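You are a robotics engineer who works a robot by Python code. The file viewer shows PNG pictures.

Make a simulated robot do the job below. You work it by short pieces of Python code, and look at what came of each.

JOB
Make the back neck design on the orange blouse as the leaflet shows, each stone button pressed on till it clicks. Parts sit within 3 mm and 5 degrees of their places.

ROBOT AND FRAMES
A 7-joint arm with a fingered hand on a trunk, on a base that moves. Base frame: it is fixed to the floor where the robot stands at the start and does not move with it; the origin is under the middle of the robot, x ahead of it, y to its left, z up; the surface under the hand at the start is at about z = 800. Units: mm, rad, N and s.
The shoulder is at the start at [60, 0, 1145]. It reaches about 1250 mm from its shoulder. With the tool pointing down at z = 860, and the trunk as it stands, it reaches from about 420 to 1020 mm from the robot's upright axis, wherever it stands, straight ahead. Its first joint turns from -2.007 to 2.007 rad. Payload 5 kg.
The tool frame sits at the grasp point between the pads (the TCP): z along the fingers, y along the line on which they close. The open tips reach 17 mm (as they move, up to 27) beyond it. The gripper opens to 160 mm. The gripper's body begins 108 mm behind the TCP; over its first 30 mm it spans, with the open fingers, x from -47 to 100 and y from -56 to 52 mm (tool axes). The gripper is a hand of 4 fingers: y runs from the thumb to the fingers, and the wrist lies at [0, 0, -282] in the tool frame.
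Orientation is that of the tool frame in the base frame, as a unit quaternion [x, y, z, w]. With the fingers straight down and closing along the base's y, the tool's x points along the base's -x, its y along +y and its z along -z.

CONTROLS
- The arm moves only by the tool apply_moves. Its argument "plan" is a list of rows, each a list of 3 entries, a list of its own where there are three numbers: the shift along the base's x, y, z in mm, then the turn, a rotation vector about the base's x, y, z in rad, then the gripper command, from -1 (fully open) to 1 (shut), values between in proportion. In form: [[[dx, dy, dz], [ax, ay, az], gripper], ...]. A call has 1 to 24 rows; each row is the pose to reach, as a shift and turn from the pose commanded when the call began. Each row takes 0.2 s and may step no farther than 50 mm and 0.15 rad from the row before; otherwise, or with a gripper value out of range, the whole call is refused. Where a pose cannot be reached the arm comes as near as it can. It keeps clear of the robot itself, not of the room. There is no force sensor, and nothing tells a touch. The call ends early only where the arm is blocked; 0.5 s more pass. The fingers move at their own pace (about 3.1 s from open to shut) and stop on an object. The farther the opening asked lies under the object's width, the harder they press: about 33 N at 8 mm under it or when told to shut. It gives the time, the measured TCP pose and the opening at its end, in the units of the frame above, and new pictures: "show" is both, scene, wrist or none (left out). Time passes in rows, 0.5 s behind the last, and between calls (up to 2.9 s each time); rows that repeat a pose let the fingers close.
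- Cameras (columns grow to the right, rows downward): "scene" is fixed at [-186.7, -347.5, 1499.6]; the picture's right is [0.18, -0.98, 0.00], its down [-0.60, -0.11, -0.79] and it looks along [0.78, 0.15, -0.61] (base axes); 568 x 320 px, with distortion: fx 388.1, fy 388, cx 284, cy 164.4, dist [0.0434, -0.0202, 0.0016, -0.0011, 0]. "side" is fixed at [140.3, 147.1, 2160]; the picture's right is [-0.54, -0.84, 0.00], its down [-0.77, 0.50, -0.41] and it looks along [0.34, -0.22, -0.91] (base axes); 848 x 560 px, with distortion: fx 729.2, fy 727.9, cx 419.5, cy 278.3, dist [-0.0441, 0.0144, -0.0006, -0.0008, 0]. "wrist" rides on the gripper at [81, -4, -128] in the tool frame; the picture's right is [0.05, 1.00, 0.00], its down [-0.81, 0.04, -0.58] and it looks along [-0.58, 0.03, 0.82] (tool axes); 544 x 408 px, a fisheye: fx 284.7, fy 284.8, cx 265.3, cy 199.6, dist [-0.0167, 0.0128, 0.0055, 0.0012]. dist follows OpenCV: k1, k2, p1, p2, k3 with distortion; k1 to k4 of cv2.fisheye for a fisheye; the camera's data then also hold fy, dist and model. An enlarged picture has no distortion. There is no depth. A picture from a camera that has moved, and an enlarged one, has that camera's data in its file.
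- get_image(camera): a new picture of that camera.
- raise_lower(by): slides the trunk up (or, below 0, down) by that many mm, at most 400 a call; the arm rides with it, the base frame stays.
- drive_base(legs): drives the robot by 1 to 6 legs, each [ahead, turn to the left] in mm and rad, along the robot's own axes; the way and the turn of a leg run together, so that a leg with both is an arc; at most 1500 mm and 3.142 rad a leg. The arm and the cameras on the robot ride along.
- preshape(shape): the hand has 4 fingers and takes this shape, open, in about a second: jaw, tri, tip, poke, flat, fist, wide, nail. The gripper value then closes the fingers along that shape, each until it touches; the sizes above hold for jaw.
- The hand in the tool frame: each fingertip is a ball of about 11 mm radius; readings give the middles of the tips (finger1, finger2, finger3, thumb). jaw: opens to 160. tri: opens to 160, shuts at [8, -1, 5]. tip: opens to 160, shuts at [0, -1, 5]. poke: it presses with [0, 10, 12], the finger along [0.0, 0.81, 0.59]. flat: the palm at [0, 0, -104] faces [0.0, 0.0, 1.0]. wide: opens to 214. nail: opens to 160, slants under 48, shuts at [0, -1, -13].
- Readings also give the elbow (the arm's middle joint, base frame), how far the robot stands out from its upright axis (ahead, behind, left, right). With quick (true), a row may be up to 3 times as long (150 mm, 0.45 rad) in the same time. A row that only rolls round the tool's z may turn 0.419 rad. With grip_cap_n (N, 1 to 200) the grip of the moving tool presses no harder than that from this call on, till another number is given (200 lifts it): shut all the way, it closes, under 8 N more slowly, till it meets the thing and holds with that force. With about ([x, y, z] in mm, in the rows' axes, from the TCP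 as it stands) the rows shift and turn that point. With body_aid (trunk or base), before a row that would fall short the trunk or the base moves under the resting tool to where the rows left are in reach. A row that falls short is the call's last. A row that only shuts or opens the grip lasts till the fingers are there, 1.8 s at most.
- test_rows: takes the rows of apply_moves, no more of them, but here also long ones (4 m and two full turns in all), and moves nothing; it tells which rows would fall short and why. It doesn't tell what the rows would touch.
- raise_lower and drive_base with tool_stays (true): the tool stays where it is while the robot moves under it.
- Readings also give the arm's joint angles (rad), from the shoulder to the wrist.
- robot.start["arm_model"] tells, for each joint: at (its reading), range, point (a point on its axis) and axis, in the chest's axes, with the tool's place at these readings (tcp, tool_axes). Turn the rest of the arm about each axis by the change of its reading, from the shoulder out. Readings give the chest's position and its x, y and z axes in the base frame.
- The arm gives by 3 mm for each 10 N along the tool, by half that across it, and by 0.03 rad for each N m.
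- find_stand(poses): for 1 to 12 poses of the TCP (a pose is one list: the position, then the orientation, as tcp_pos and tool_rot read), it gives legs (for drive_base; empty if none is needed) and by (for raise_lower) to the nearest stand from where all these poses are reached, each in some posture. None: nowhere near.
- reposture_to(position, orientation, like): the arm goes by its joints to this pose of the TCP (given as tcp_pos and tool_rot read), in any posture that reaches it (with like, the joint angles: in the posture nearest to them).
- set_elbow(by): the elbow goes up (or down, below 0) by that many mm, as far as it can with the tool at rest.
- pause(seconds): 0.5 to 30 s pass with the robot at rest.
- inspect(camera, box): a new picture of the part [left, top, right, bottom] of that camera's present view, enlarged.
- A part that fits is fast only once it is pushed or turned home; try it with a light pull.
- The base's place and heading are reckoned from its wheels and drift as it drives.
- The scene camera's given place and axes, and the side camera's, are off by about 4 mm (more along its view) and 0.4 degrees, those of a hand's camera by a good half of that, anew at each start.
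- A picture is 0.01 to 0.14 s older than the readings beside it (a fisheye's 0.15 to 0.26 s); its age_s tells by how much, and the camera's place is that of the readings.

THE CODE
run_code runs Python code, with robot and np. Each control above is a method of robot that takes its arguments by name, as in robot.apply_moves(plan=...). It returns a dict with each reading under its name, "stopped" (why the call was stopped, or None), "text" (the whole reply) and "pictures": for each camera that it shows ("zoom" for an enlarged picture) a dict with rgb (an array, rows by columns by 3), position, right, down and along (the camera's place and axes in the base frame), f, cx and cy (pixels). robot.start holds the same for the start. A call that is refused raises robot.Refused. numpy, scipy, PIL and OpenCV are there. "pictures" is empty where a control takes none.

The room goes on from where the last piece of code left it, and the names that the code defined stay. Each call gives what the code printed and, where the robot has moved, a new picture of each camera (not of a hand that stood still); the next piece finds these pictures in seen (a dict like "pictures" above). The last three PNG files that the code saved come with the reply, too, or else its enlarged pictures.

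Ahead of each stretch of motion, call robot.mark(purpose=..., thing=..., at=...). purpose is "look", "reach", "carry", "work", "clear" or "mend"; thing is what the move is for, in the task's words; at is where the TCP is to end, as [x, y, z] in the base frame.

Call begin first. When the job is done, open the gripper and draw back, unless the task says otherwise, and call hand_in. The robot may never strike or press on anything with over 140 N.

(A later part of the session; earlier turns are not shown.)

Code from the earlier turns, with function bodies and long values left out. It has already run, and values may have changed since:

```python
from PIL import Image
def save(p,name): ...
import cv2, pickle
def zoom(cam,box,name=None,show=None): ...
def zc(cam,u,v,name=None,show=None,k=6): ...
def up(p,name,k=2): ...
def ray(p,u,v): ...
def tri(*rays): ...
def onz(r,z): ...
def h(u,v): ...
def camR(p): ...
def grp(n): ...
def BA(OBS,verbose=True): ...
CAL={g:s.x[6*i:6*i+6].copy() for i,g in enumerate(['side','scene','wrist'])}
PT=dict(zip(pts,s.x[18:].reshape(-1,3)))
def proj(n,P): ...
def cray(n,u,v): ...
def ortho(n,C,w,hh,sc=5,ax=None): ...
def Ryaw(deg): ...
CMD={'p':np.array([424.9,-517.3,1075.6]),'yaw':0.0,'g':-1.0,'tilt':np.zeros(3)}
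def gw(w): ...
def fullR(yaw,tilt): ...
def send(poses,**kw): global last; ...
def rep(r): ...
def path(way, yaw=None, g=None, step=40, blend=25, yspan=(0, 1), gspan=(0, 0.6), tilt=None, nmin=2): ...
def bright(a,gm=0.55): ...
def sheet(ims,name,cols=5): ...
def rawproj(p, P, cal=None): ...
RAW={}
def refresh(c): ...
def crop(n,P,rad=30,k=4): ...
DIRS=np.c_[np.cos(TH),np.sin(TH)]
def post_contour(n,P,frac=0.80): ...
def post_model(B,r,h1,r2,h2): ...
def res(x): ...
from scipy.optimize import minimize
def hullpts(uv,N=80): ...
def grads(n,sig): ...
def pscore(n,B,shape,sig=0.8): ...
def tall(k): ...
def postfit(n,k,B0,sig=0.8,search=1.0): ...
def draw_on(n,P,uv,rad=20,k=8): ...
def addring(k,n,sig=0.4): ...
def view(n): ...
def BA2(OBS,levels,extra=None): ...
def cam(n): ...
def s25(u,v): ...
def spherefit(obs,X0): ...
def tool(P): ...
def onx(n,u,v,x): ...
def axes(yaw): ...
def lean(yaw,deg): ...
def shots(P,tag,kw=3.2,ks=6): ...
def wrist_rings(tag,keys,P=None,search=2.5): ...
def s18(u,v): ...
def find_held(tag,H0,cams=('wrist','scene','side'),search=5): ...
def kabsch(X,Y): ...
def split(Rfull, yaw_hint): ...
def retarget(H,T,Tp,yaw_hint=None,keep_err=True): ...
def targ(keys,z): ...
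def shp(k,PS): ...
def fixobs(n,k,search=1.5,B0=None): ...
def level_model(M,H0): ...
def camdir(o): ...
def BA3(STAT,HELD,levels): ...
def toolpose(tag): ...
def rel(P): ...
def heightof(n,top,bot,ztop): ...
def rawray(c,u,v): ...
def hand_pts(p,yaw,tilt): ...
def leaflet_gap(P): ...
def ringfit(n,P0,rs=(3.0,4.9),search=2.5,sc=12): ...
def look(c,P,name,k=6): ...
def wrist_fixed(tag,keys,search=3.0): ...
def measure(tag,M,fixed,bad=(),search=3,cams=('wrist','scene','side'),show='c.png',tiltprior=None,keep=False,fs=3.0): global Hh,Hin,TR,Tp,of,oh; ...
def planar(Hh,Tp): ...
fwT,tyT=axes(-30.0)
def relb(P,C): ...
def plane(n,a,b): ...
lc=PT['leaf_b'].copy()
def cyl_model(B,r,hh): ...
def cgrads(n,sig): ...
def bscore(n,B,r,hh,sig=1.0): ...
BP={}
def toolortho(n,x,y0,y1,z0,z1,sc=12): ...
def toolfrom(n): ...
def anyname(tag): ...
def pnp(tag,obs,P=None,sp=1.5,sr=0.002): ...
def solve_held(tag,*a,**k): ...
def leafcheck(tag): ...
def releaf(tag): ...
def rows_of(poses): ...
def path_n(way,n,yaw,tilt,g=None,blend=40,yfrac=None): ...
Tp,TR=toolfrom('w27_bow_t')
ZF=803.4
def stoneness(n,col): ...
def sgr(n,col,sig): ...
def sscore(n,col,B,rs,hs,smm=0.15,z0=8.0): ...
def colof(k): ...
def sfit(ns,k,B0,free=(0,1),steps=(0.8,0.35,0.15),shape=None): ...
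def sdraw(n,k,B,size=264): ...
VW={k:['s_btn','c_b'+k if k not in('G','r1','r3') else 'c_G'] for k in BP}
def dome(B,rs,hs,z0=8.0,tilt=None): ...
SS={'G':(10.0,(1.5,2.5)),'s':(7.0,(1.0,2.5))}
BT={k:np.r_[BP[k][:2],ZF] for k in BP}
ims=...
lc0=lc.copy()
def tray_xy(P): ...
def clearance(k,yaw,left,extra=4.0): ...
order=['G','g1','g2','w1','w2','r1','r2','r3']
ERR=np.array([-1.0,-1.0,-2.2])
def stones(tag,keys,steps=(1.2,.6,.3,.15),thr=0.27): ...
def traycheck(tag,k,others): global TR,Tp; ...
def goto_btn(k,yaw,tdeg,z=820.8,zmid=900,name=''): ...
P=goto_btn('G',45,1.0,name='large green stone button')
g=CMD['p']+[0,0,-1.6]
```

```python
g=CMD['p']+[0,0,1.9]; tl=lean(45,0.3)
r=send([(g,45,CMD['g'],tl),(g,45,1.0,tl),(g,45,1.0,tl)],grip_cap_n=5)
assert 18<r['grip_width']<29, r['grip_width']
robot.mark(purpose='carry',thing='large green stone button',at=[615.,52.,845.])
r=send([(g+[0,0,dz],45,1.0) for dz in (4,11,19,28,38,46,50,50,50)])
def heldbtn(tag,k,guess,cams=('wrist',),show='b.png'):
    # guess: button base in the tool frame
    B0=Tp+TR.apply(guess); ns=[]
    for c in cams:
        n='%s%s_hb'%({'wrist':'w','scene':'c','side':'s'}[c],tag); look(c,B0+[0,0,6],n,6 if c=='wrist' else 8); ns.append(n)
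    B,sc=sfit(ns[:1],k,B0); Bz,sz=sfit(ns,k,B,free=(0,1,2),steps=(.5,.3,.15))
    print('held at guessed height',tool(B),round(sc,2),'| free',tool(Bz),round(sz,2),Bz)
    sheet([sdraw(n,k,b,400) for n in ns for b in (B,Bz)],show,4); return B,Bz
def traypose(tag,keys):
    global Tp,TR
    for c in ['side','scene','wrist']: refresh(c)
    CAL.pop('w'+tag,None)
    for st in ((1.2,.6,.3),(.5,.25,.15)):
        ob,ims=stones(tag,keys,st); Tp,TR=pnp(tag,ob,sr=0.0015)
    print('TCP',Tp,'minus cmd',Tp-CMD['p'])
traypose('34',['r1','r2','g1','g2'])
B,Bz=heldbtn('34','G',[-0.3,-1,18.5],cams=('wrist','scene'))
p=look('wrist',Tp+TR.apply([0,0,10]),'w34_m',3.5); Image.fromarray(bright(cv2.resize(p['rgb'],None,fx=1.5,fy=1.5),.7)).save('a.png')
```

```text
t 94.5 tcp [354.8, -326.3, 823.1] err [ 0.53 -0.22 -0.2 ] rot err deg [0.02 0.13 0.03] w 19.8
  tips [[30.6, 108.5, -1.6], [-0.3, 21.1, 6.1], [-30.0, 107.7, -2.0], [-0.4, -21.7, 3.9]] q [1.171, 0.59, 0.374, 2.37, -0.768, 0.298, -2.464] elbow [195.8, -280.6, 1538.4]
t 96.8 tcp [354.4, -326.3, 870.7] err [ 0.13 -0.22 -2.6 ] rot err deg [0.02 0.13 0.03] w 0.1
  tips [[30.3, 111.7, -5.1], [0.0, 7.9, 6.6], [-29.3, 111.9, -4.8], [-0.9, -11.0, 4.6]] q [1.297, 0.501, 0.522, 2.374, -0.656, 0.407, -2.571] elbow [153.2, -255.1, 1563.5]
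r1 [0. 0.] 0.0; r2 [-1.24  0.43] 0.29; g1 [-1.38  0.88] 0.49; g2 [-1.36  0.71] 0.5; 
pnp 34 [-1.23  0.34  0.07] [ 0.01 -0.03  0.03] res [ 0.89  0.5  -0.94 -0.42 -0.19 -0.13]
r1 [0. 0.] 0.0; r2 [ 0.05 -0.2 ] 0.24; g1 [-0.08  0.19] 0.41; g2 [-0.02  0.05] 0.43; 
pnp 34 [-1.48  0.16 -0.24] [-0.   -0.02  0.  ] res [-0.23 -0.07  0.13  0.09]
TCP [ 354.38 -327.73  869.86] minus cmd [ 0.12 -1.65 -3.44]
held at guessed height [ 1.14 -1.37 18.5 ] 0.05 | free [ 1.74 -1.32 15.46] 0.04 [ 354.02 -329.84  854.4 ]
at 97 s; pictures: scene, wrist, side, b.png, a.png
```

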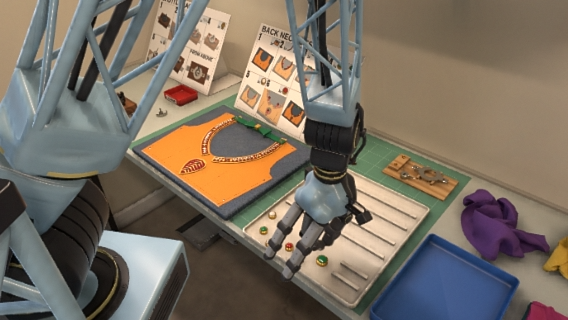

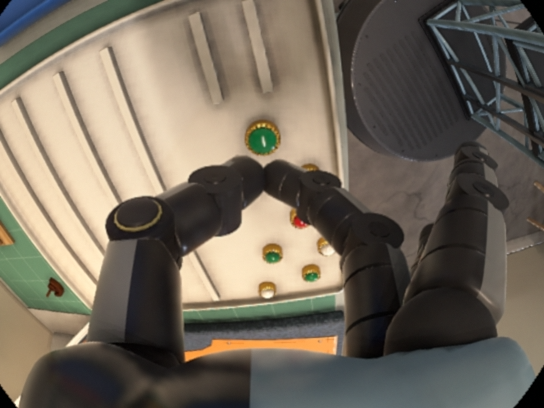

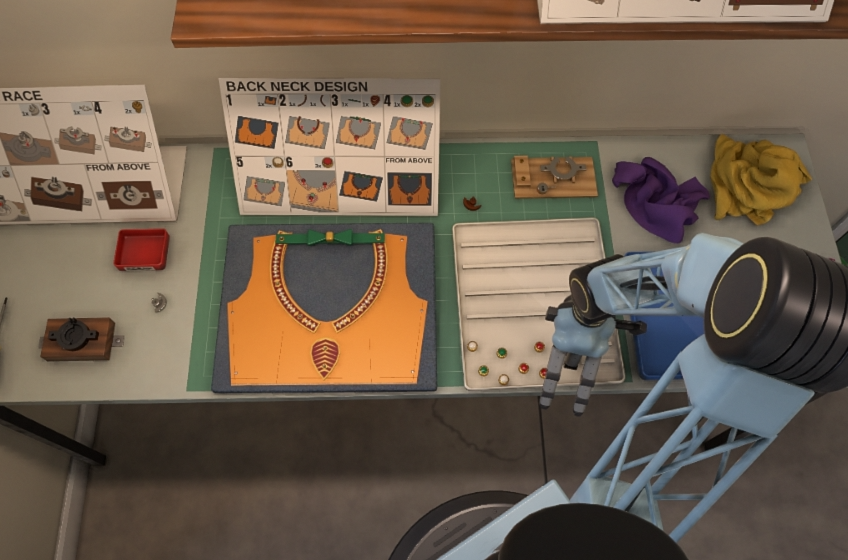

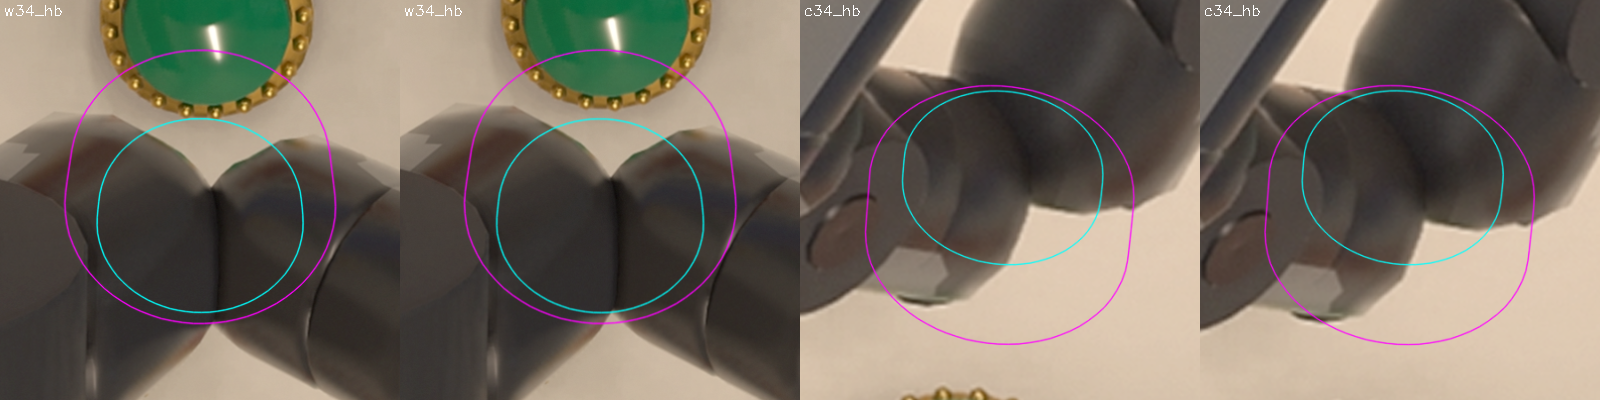

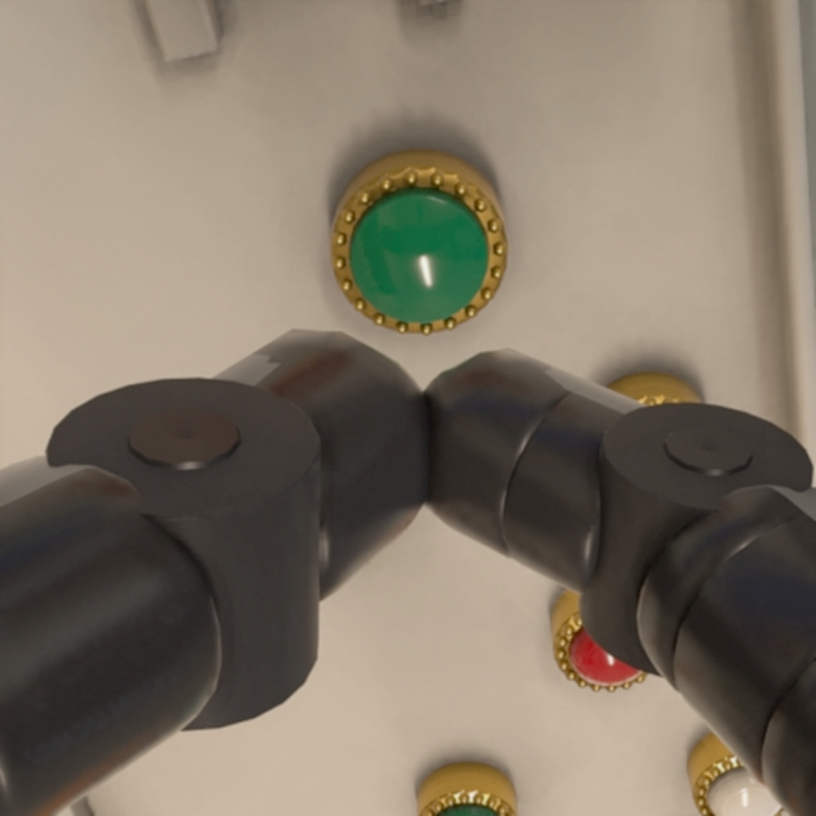

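```python
def nail_spheres(R,extra=3.0):
    a=R+7.5+extra
    pinch=[(0,a,-11.7,10.5),(0,a+10.5,-17,10.5),(-4,a+21,-22.5,12.5),(4,a+21,-22.5,12.5),(0,a+31,-37,11),(0,-a,-14,13),(0,-a-10.5,-17,12),(-4,-a-22.5,-20,13.5),(4,-a-22.5,-20,13.5),(0,-a-31,-36,13)]
    spare=[(s*30,y+2,z,r) for s in(1,-1) for y,z,r in((124,-14.5,11),(116,-8,11),(109,-3.5,11),(94,-24,12.5))]
    return np.array(pinch,float),np.array(spare,float)
def tray_dist(c,k,left):
    t=tray_xy(c); db=[99]
    for j in left:
        if j==k: continue
        Rj=13 if j=='G' else 10; dh=np.linalg.norm((c-BT[j])[:2])
        db+=[np.hypot(max(dh-Rj,0),max(c[2]-812,0)),np.hypot(max(dh-Rj+4,0),max(c[2]-815.5,0))]
    def box(x0,x1,y0,y1,z): return np.linalg.norm([max(x0-t[0],0,t[0]-x1),max(y0-t[1],0,t[1]-y1),max(c[2]-z,0)])
    ds=[box(-43,-40,-45,266,812.6),box(-43,300,262.5,266,812.6),box(-43,300,-45.5,-42,812.6),box(-5,4,-31,35.5,811),box(30,39,-31,35.5,811),box(102,111,-31,250,811),box(151,159,-31,250,811),box(-52,300,321-0.04*t[0],900,822.4),box(-38,220,-82,-77,828)]
    return min(db),min(ds)
def clear_n(k,yaw,left,tdeg=3,z=806.7):
    pin,sp=nail_spheres(13 if k=='G' else 10); Rr=fullR(yaw,lean(yaw,tdeg)); o=np.r_[BT[k][:2],z]; out=[]
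    for S in (pin,sp):
        D=np.array([np.array(tray_dist(o+Rr.apply(s[:3]),k,left))-s[3] for s in S]); out.append(D.min(0))
    return min(out[0]),out[1][0],out[1][1]
Y=list(range(-210,151,15)); print('yaw     ',' '.join('%4d'%y for y in Y))
for i,k in enumerate(order):
    C=np.array([clear_n(k,y,order[i:]) for y in Y]).clip(-20,30)
    for j,nm in enumerate(['pinch','sp-btn','sp-fix']): print('%-2s %-6s'%(k,nm),' '.join('%4.0f'%v for v in C[:,j]))
```

```text
yaw      -210 -195 -180 -165 -150 -135 -120 -105  -90  -75  -60  -45  -30  -15    0   15   30   45   60   75   90  105  120  135  150
G  pinch     3   -2   -5   -5    1   -1   -1   -1    1    4   -1   -1    0   -0   -1    0    5    8    8    8    3   -4   -5   -4    3
G  sp-btn   30   30   30   30   30   30   30   30   30   24   -5   -2   -7   -3   -7    8   30   30   30   30   30   30   30   30   30
G  sp-fix   -8   -7   -8   -6   -0   -6    1   -6   -0   -6   -1   22   11   -6   10   -7   14   25   30   25   14   -7   -8   -7   -8
g1 pinch     1    2   -4   -4   -2   -3   -4   -2   -1   -4   -4    1    9    8    4    4    6    5    5    6    6    4    0   -1    1
g1 sp-btn   14   17   16   25   30   30   30   30   30   28   26   30   26   29   30   30   30   30   30   30   13    4   16    4   14
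g1 sp-fix   20    6   -6    4   -6   -2    0   -2   -7    5   -7   -4   -2   -4   -0    9   -1   14   20   14   -1   -0   -1    0   20
g2 pinch    -1   -2   -2   -2   -2   -2   -2   -2   -2   -4   -5   -5    0    5    6    6    5    3   -1   -4   -3   -1   -2   -2   -1
g2 sp-btn   -6   -7   -6   -0   29   30   30   30   30   30   30   30   30   30   30   30   30   30   30   30   30   28   -1   -7   -6
g2 sp-fix   -5   23   14   -1   -6   -6   -6   -6   -4  -11  -11  -11  -11  -11  -11   -0   23   30   30   30   25    9   -5   10   -5
w1 pinch    -6   -6   -6   -5   -2   -1    6    6    1   -2   -3   -4   -4   -4   -3   -2    1    5    5   -1   -2   -5   -6   -6   -6
w1 sp-btn    5   -2   22   30   30   30   30   30   30   30   30   30   30   30   30   30   30   30   22    8    8   -9    5   -9    5
w1 sp-fix   16   -6    6   -6   -6   -6   -6   -6  -11  -11  -11  -11  -11  -11  -11  -11  -11   12   11    0   -5    0   -6   16   16
w2 pinch     3   -2   -5   -6   -6   -6   -5   -6   -6   -6   -5   -2    0   -5   -5   -4   -4   -4   -3   -4   -4   -4   -2    2    3
w2 sp-btn   16    3   -0    3   -1   19   30   30   30   30   30   30   30   30   30   30   30   30   30   30   30   30   21   12   16
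w2 sp-fix    1    4   23   13    3    0    3    0   -6    4   -7   -3   -2   -3    5   25   30   30   30   30   30   23    1    5    1
r1 pinch    18    8    0   -3   -3   -1   -4   -3    3   12   22   22   22   14    8    5    6    7    5    5   10   16   25   27   18
r1 sp-btn   30   30   30   30   30   30   30   30   30   30   30   30   30   30   29   30   30   30   30   30   30   30   30   30   30
r1 sp-fix   -5   -6   -2   -2   -5   -6   -5   -6   -5   -2   -2   -2   19    8   -7    6   -7    8   15    8   -7    5   -7   -6   -5
r2 pinch     3    7    2   -2   -2   -2   -2   -2   -2   -2   -5   -5   -4    2    9    7    5    4    3    4    5    6    2    0    3
r2 sp-btn   30   30   30   30   30   30   30   30   30   30   30   30   30   30   30   30   30   30   30   30   30   30   30   30   30
r2 sp-fix   -5   -6   -3   -2   -6   -6   -6   -6   -6   -2   -5   -8   -5   -8   -5    8   24   30   30   30   24    8   -4   -6   -5
r3 pinch     9    1   -2   -3   -4   -5   -6   -5   -4   -3   -2    1    9    8    5    1   -1   -3   -3   -3   -1    1    5    8    9
r3 sp-btn   30   30   30   30   30   30   30   30   30   30   30   30   30   30   30   30   30   30   30   30   30   30   30   30   30
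r3 sp-fix   -6   -6   -1   -6   -2   -5   -2   -5   -2    7   23   12   -6   12   -6   18   30   30   30   30   30   18   -6    1   -6
at 97 s; pictures: none, as the robot has not moved
```

```python
def refit_btn(k,tag,cams=('scene','wrist')):
    ns=[]
    for c in cams:
        n='%s%s_f%s'%({'wrist':'w','scene':'c','side':'s'}[c],tag,k); look(c,BT[k]+[0,0,6],n,6); ns.append(n)
    B,sc=sfit(ns,k,BT[k],steps=(1.2,.6,.3,.15)); print(k,'moved',B-BT[k],round(sc,2)); 
    if sc>.3: BT[k]=B; PT['k'+k]=B+[0,0,9]
refit_btn('G','34')
ZP=806.8
yaw=45; fw,ty=axes(yaw); gT=np.r_[BT['G'][:2],ZP]+1.8*ty; g=gT-np.array([0,-1.8,-2.2]); tl=lean(yaw,3)
robot.mark(purpose='mend',thing='large green stone button',at=[float(a) for a in gT])
r=robot.preshape(shape='nail'); CMD['g']=-1.0; w=gw(25); p0=CMD['p'].copy()
P=[(p0,yaw,w,CMD['tilt'])]+[(np.r_[g[:2],z],yaw,w,tl) for z in (869,863,857,851,845,838,829,820,814,810.5,g[2],g[2],g[2])]
r=send(P,grip_cap_n=10)
traycheck('35','G',['r1','r2','r3','g1'])
p=look('wrist',Tp+TR.apply([0,0,0]),'w35_m',3.5); Image.fromarray(bright(cv2.resize(p['rgb'],None,fx=1.5,fy=1.5),.7)).save('b.png')
```

```text
G moved [ 0.57 -0.35  0.  ] 0.44
t 103.6 tcp [354.6, -327.4, 807.9] err [ 1.04 -2.06 -1.1 ] rot err deg [0.2  0.08 0.07] w 25.8
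  tips [[29.9, 123.9, -14.0], [0.0, 23.3, -11.5], [-30.1, 125.4, -14.5], [-0.1, -25.8, -13.2]] q [1.19, 0.644, 0.398, 2.334, -0.756, 0.351, -2.485] elbow [201.1, -304.4, 1521.3]
G [-2.05  1.22] 0.56; r1 [-2.07  1.23] 0.53; r2 [-1.68  1.8 ] 0.51; r3 [-1.99  1.53] 0.44; g1 [-1.4   2.41] 0.47; 
pnp 35 [-2.23  0.58  0.85] [ 0.07 -0.05 -0.01] res [ 0.01  0.19 -0.48  1.69  0.75 -0.66  0.44 -0.16 -1.11 -1.36]
G [-0.01 -0.03] 0.49; r1 [-0.25 -0.11] 0.44; r2 [0.18 0.09] 0.41; r3 [0.29 0.  ] 0.37; g1 [0.15 0.48] 0.37; 
pnp 35 [-2.18  0.57  0.67] [ 0.09 -0.06 -0.02] res [-0.06  0.81 -0.77  1.54  0.3  -0.66  1.4  -0.86 -1.23 -1.29]
TCP [ 353.62 -327.35  806.29] minus cmd [ 0.06 -2.01 -2.71] button base in tool [-0.1  -1.77  2.79]
at 104 s; pictures: scene, wrist, side, c.png, a.png, b.png
```

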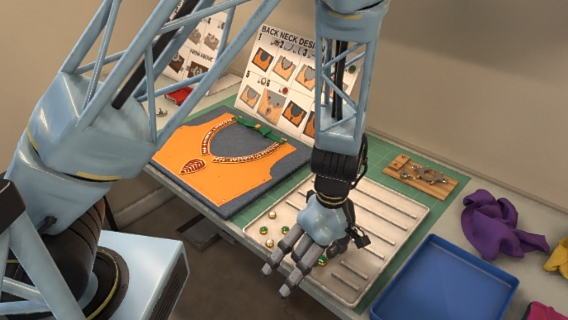

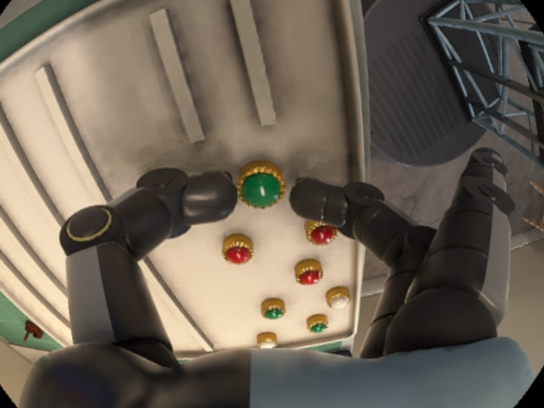

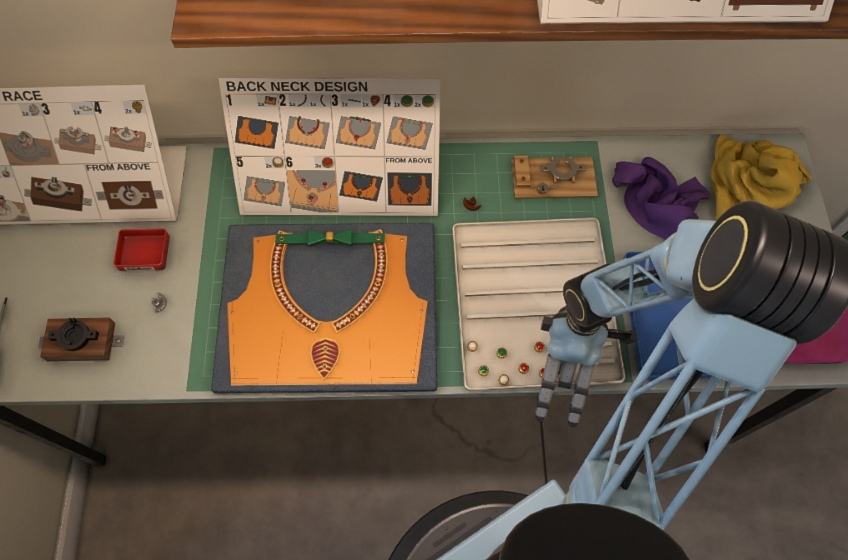

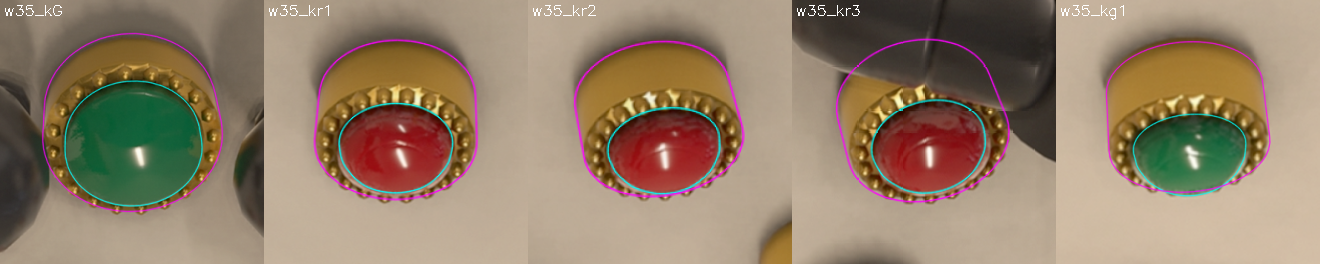

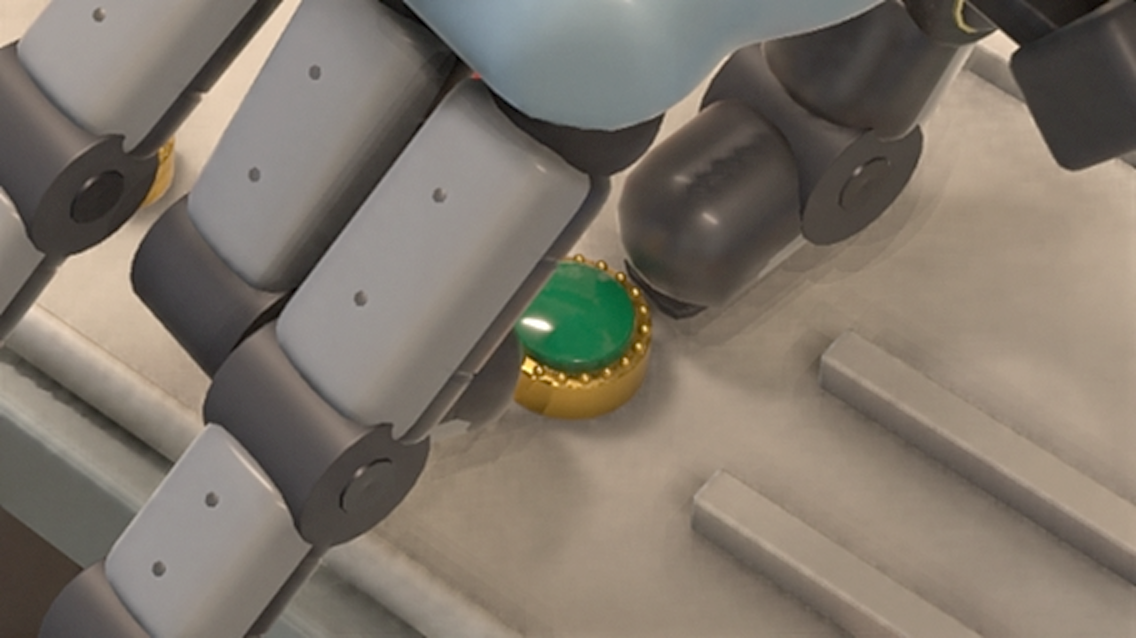

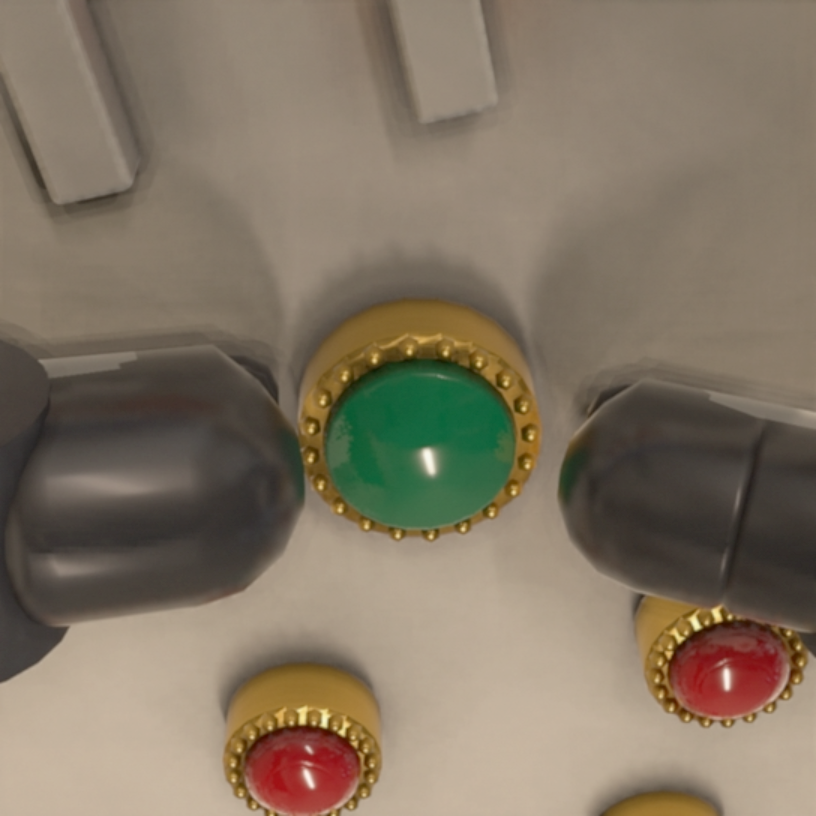

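```python
g=CMD['p'].copy()
r=send([(g,45,1.0),(g,45,1.0)],grip_cap_n=3)
assert 12<r['grip_width']<26, r['grip_width']
robot.mark(purpose='carry',thing='large green stone button',at=[615.,52.,832.])
r=send([(g+[0,0,dz],45,1.0) for dz in (3,8,15,23,32,42,50,54,54,54)])
traypose('36',['r1','r2','g1','g2'])
B,Bz=heldbtn('36','G',[-0.1,-2,3.5],cams=('wrist','scene'))
p=look('wrist',Tp+TR.apply([0,0,0]),'w36_m',3.5); Image.fromarray(bright(cv2.resize(p['rgb'],None,fx=1.5,fy=1.5),.7)).save('a.png')
```

```text
t 104.9 tcp [354.7, -327.0, 808.2] err [ 1.14 -1.66 -0.8 ] rot err deg [0.15 0.18 0.07] w 18.3
  tips [[30.2, 115.3, -6.6], [0.3, 18.8, -12.1], [-29.5, 114.9, -6.5], [-0.2, -23.0, -13.8]] q [1.19, 0.644, 0.398, 2.334, -0.754, 0.351, -2.487] elbow [200.4, -301.4, 1519.0]
t 107.0 tcp [353.6, -325.5, 861.6] err [ 0.04 -0.16 -1.4 ] rot err deg [0.15 0.18 0.07] w 17.5
  tips [[29.8, 109.9, -4.3], [-0.2, 17.5, -11.7], [-30.3, 116.4, -7.3], [-0.2, -23.0, -13.8]] q [1.307, 0.545, 0.538, 2.342, -0.642, 0.459, -2.587] elbow [157.2, -274.0, 1555.0]
r1 [1.19 0.22] 0.11; r2 [0.73 0.58] 0.48; g1 [0.95 0.99] 0.5; g2 [0.82 1.21] 0.5; 
pnp 36 [ 0.23 -0.64  0.51] [ 0.02 -0.01  0.03] res [ 0.69  0.36 -0.39 -0.37 -0.4  -0.11]
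r1 [ 0.33 -0.37] 0.08; r2 [-0.08 -0.18] 0.37; g1 [0.01 0.11] 0.41; g2 [-0.05  0.09] 0.43; 
pnp 36 [ 0.2  -0.55  0.72] [ 0.02 -0.01  0.02] res [ 0.48  0.46 -0.3  -0.45 -0.25 -0.13]
TCP [ 353.5  -326.91  860.49] minus cmd [-0.05 -1.57 -2.51]
held at guessed height [-0.49 -1.37  3.53] 0.43 | free [-0.26 -1.38  3.32] 0.37 [ 354.54 -327.56  857.11]
at 107 s; pictures: scene, wrist, side, b.png, a.png
```

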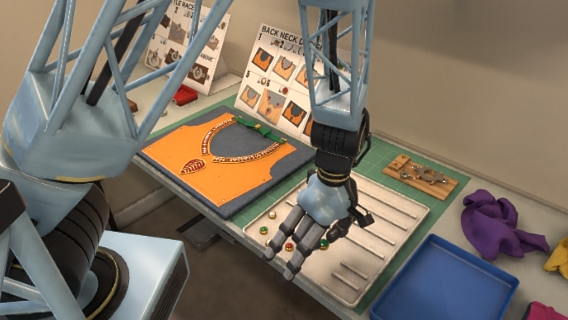

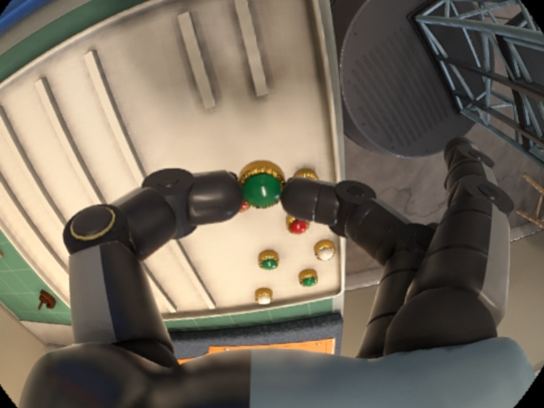

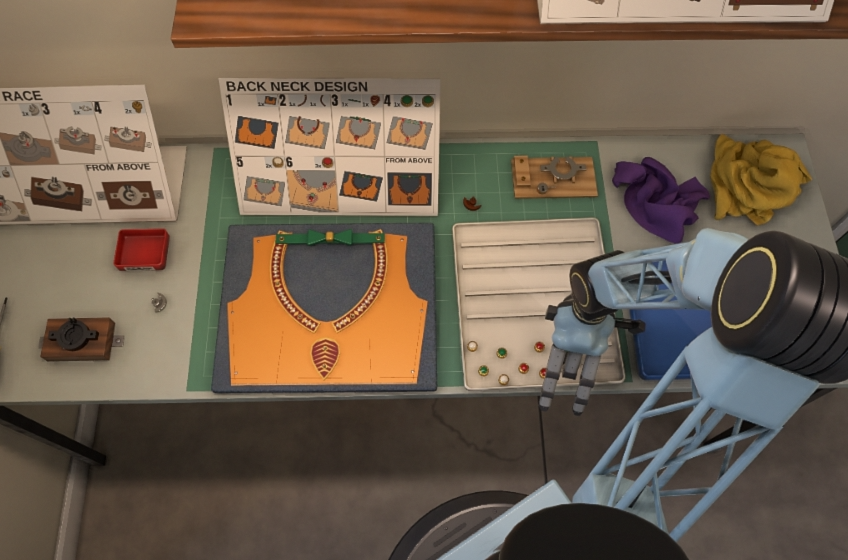

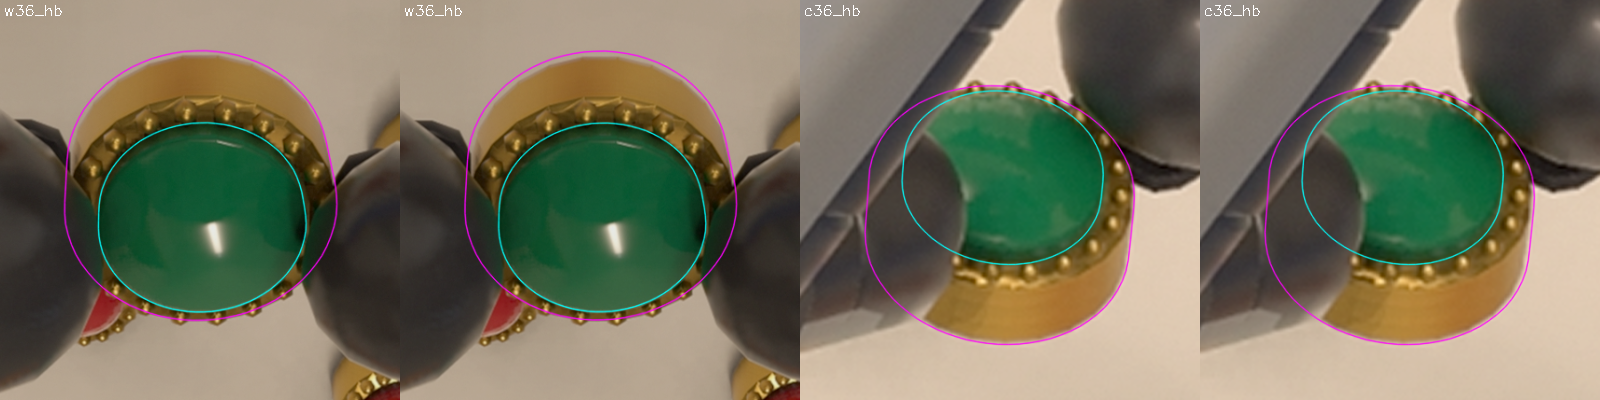

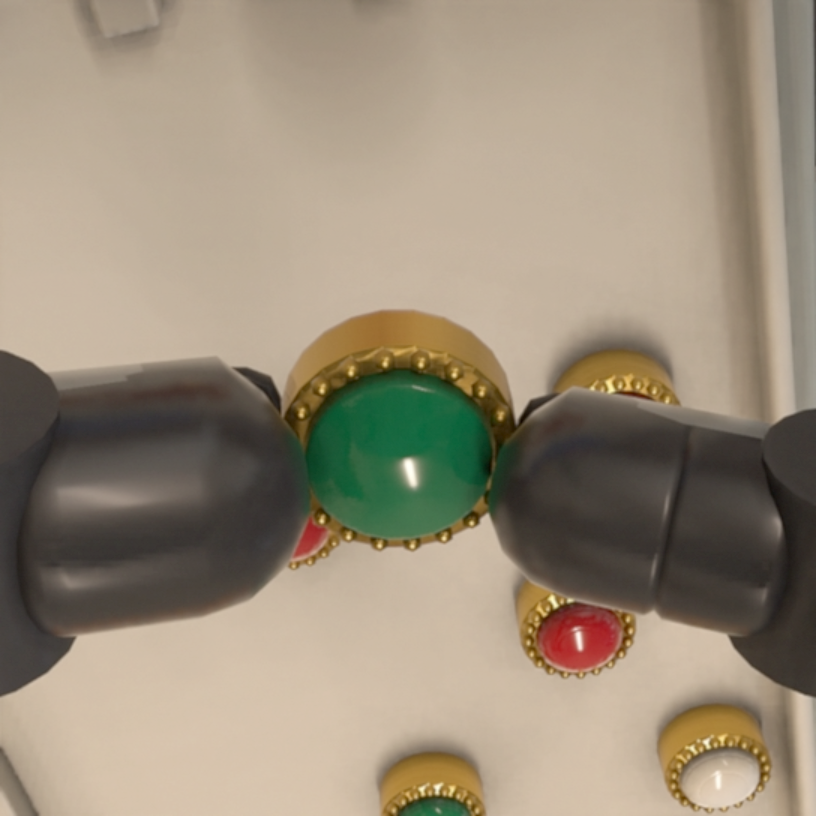

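```python
import inspect as _i
for c in ['side','scene','wrist']: refresh(c)
up(RAW['scene'],'a.png',2); up(RAW['side'],'b.png',1.5); up(RAW['wrist'],'c.png',1.6)
yaw=-32; tl=lean(yaw,3); Rr=fullR(yaw,tl)
HB=np.array([-0.3,-1.4,3.4])
ERB=np.array([-1.3,-0.9,-2.3])
tgt=np.r_[PT['bC1'][:2],838.5]-Rr.apply(HB); g=tgt-ERB; print(tgt,g)
P=path([np.r_[CMD['p'][:2]+[25,35],885],g+[-25,-35,42],g],yaw=yaw,tilt=tl,step=44,yspan=(0,.9),blend=40)
print(len(P)); 
for q in P: print(np.round(q[0],1),round(q[1],1))
print(robot.test_rows(plan=rows_of(P))['text'])
```

```text
[615.88  53.07 841.97] [617.18  53.97 844.27]
13
[ 361.1 -314.8  869.5] 42.4
[ 376.8 -292.6  879.5] 37.2
[ 401.4 -257.2  885.1] 29.4
[ 426.2 -221.4  885.3] 21.7
[ 450.9 -185.6  885.4] 13.9
[ 475.6 -149.8  885.6] 6.1
[ 500.4 -113.9  885.7] -1.7
[525.1 -78.1 885.9] -9.4
[549.9 -42.3 886. ] -17.2
[574.6  -6.5 885.7] -25.0
[598.1  27.2 872.7] -32.0
[611.1  45.5 854.4] -32.0
[617.2  54.  844.3] -32.0
every row is in reach
fingertips at the last pose, as now bent (base frame): [[650.0, 163.0, 853.0], [626.0, 68.0, 856.0], [704.0, 135.0, 856.0], [605.0, 33.0, 856.0]]
at 107 s; pictures: scene, wrist, side, a.png, b.png, c.png
```

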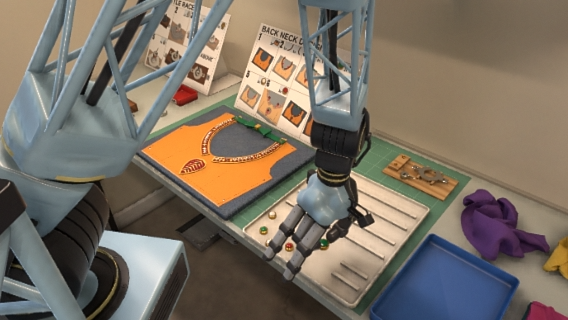

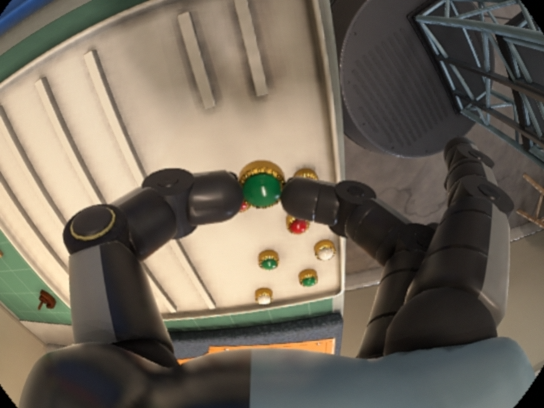

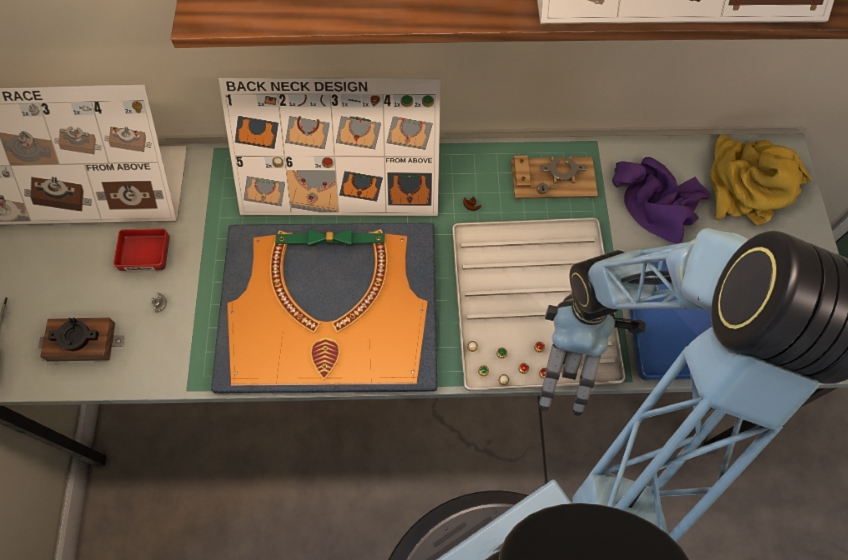

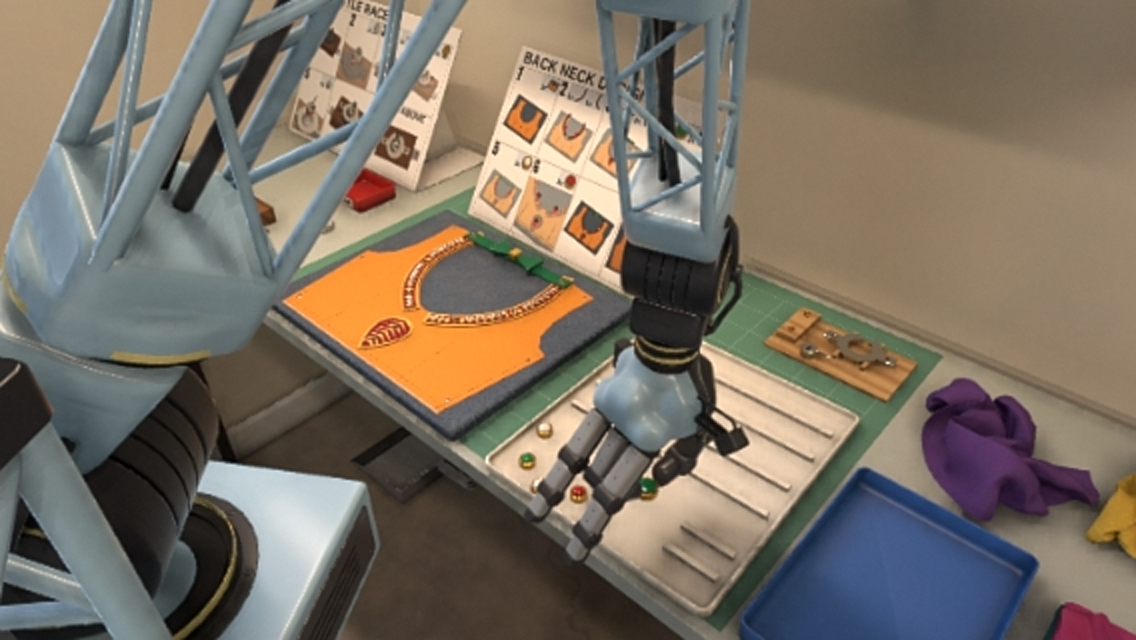

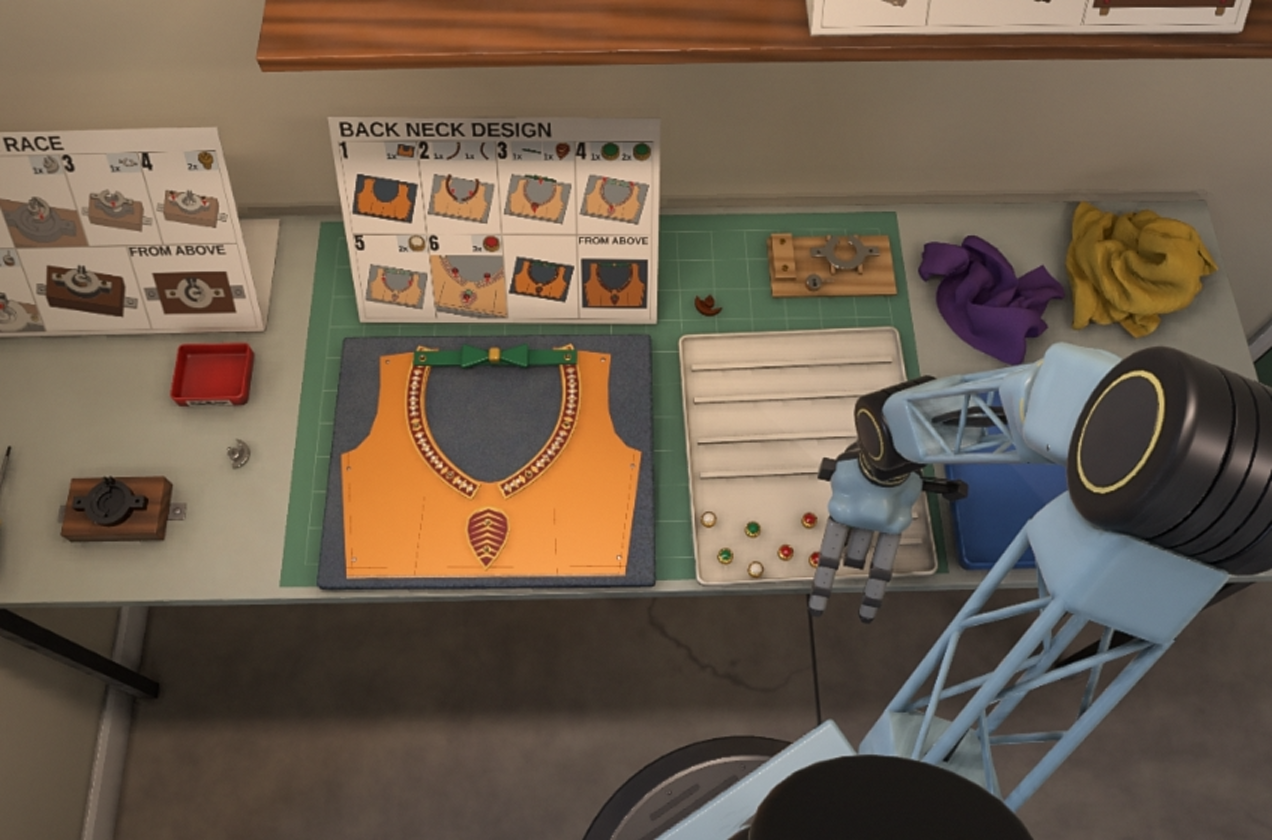

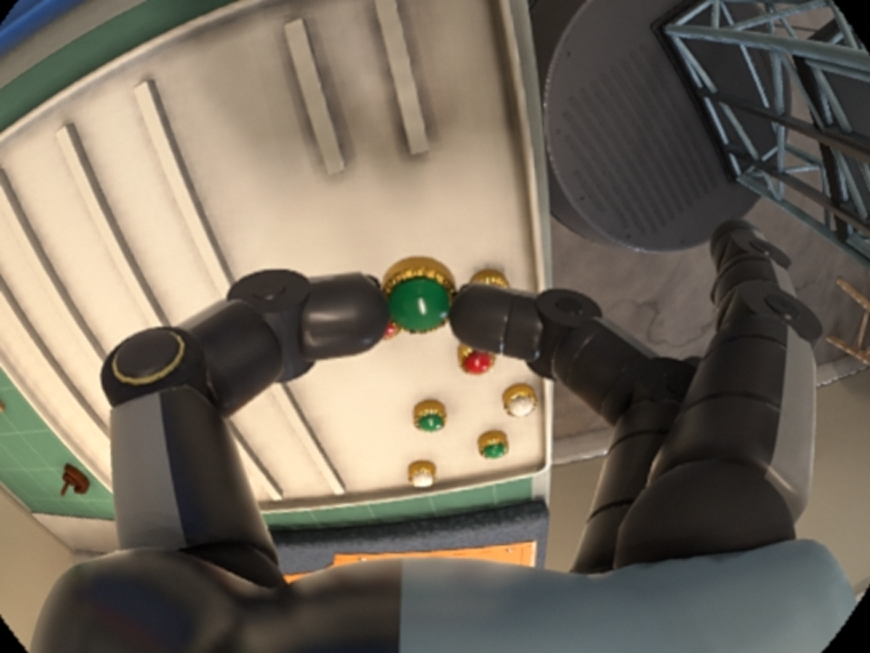

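```python
robot.mark(purpose='carry',thing='large green stone button',at=[float(a) for a in tgt-[0,0,12]])
P=P+[P[-1]]*2
send(P)
PT['eC2']=np.r_[PT['bC2'][:2],826.2]; PT['eC1']=np.r_[PT['bC1'][:2],826.2]
measure('G1',None,['eC2','eL3','eR3','nBL','nBR','nML','nMR','eR2','eL2'])
B,Bz=heldbtn('G1','G',HB,cams=('wrist','scene','side'))
print(B-PT['bC1'],Bz-PT['bC1'])
p=look('wrist',PT['bC1']+[0,0,12],'wG1_m',2.4); Image.fromarray(bright(cv2.resize(p['rgb'],None,fx=1.8,fy=1.8,interpolation=cv2.INTER_CUBIC),.75)).save('a.png')
```

```text
t 110.2 tcp [617.8, 53.5, 843.4] err [ 0.62 -0.47 -0.87] rot err deg [ 0.21 -0.03 -0.05] w 17.3
  tips [[29.8, 109.9, -4.3], [-0.2, 17.5, -11.7], [-30.3, 116.4, -7.3], [-0.2, -23.0, -13.8]] q [0.101, 0.627, 0.208, 2.103, -0.194, 0.401, -0.77] elbow [386.9, -21.7, 1523.6]
eC2 [ 1.31 -1.29] 9.0; eL3 [ 2.   -0.21] 9.0; eR3 [ 2.  -0.8] 9.0; nBL [1.69 0.26] 4.1; nBR [ 0.42 -1.34] 4.1; nML [-5.3  -3.75] 2.1; nMR [ 1.14 -1.94] 4.2; eR2 [-1.02  5.32] 9.0; eL2 [ 2.85 -0.22] 9.0; 
pnp G1 [-0.95 -2.21 -0.11] [-0.25  0.16  0.06] res [ 17.05  -4.14  -2.48  -1.42  -1.74  -1.73  -0.29   0.91  -0.09   4.24  41.37  26.16   3.32   2.03 -23.42  28.85  -4.56  -6.79]
eC2 [-0.27 -0.99] 9.0; eL3 [0.25 0.1 ] 9.0; eR3 [ 0.23 -0.01] 9.0; nBL [-0.1   0.03] 4.3; nBR [-0.18  0.43] 4.4; nML [-2.59  2.53] 1.3; nMR [-0.34  0.02] 4.4; eR2 [-1.08  3.63] 9.0; eL2 [1.74 0.05] 9.0; 
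pnp G1 [-0.56 -1.67  0.1 ] [-0.08  0.07  0.03] res [ 14.75  -6.6   -2.29   0.89  -3.85  -0.9    1.92   0.17   1.18   2.58   1.84   1.57 -18.44  16.28  -3.25  -2.72]
TCP [615.33  52.16 841.51] minus cmd [-1.86 -1.81 -2.76]
held at guessed height [-0.65 -1.52  3.39] 0.33 | free [-1.22 -1.42  4.33] 0.23 [615.73  50.52 837.1 ]
[-0.33 -1.19 15.11] [ 0.24 -1.36 14.18]
at 110 s; pictures: scene, wrist, side, c.png, b.png, a.png
```

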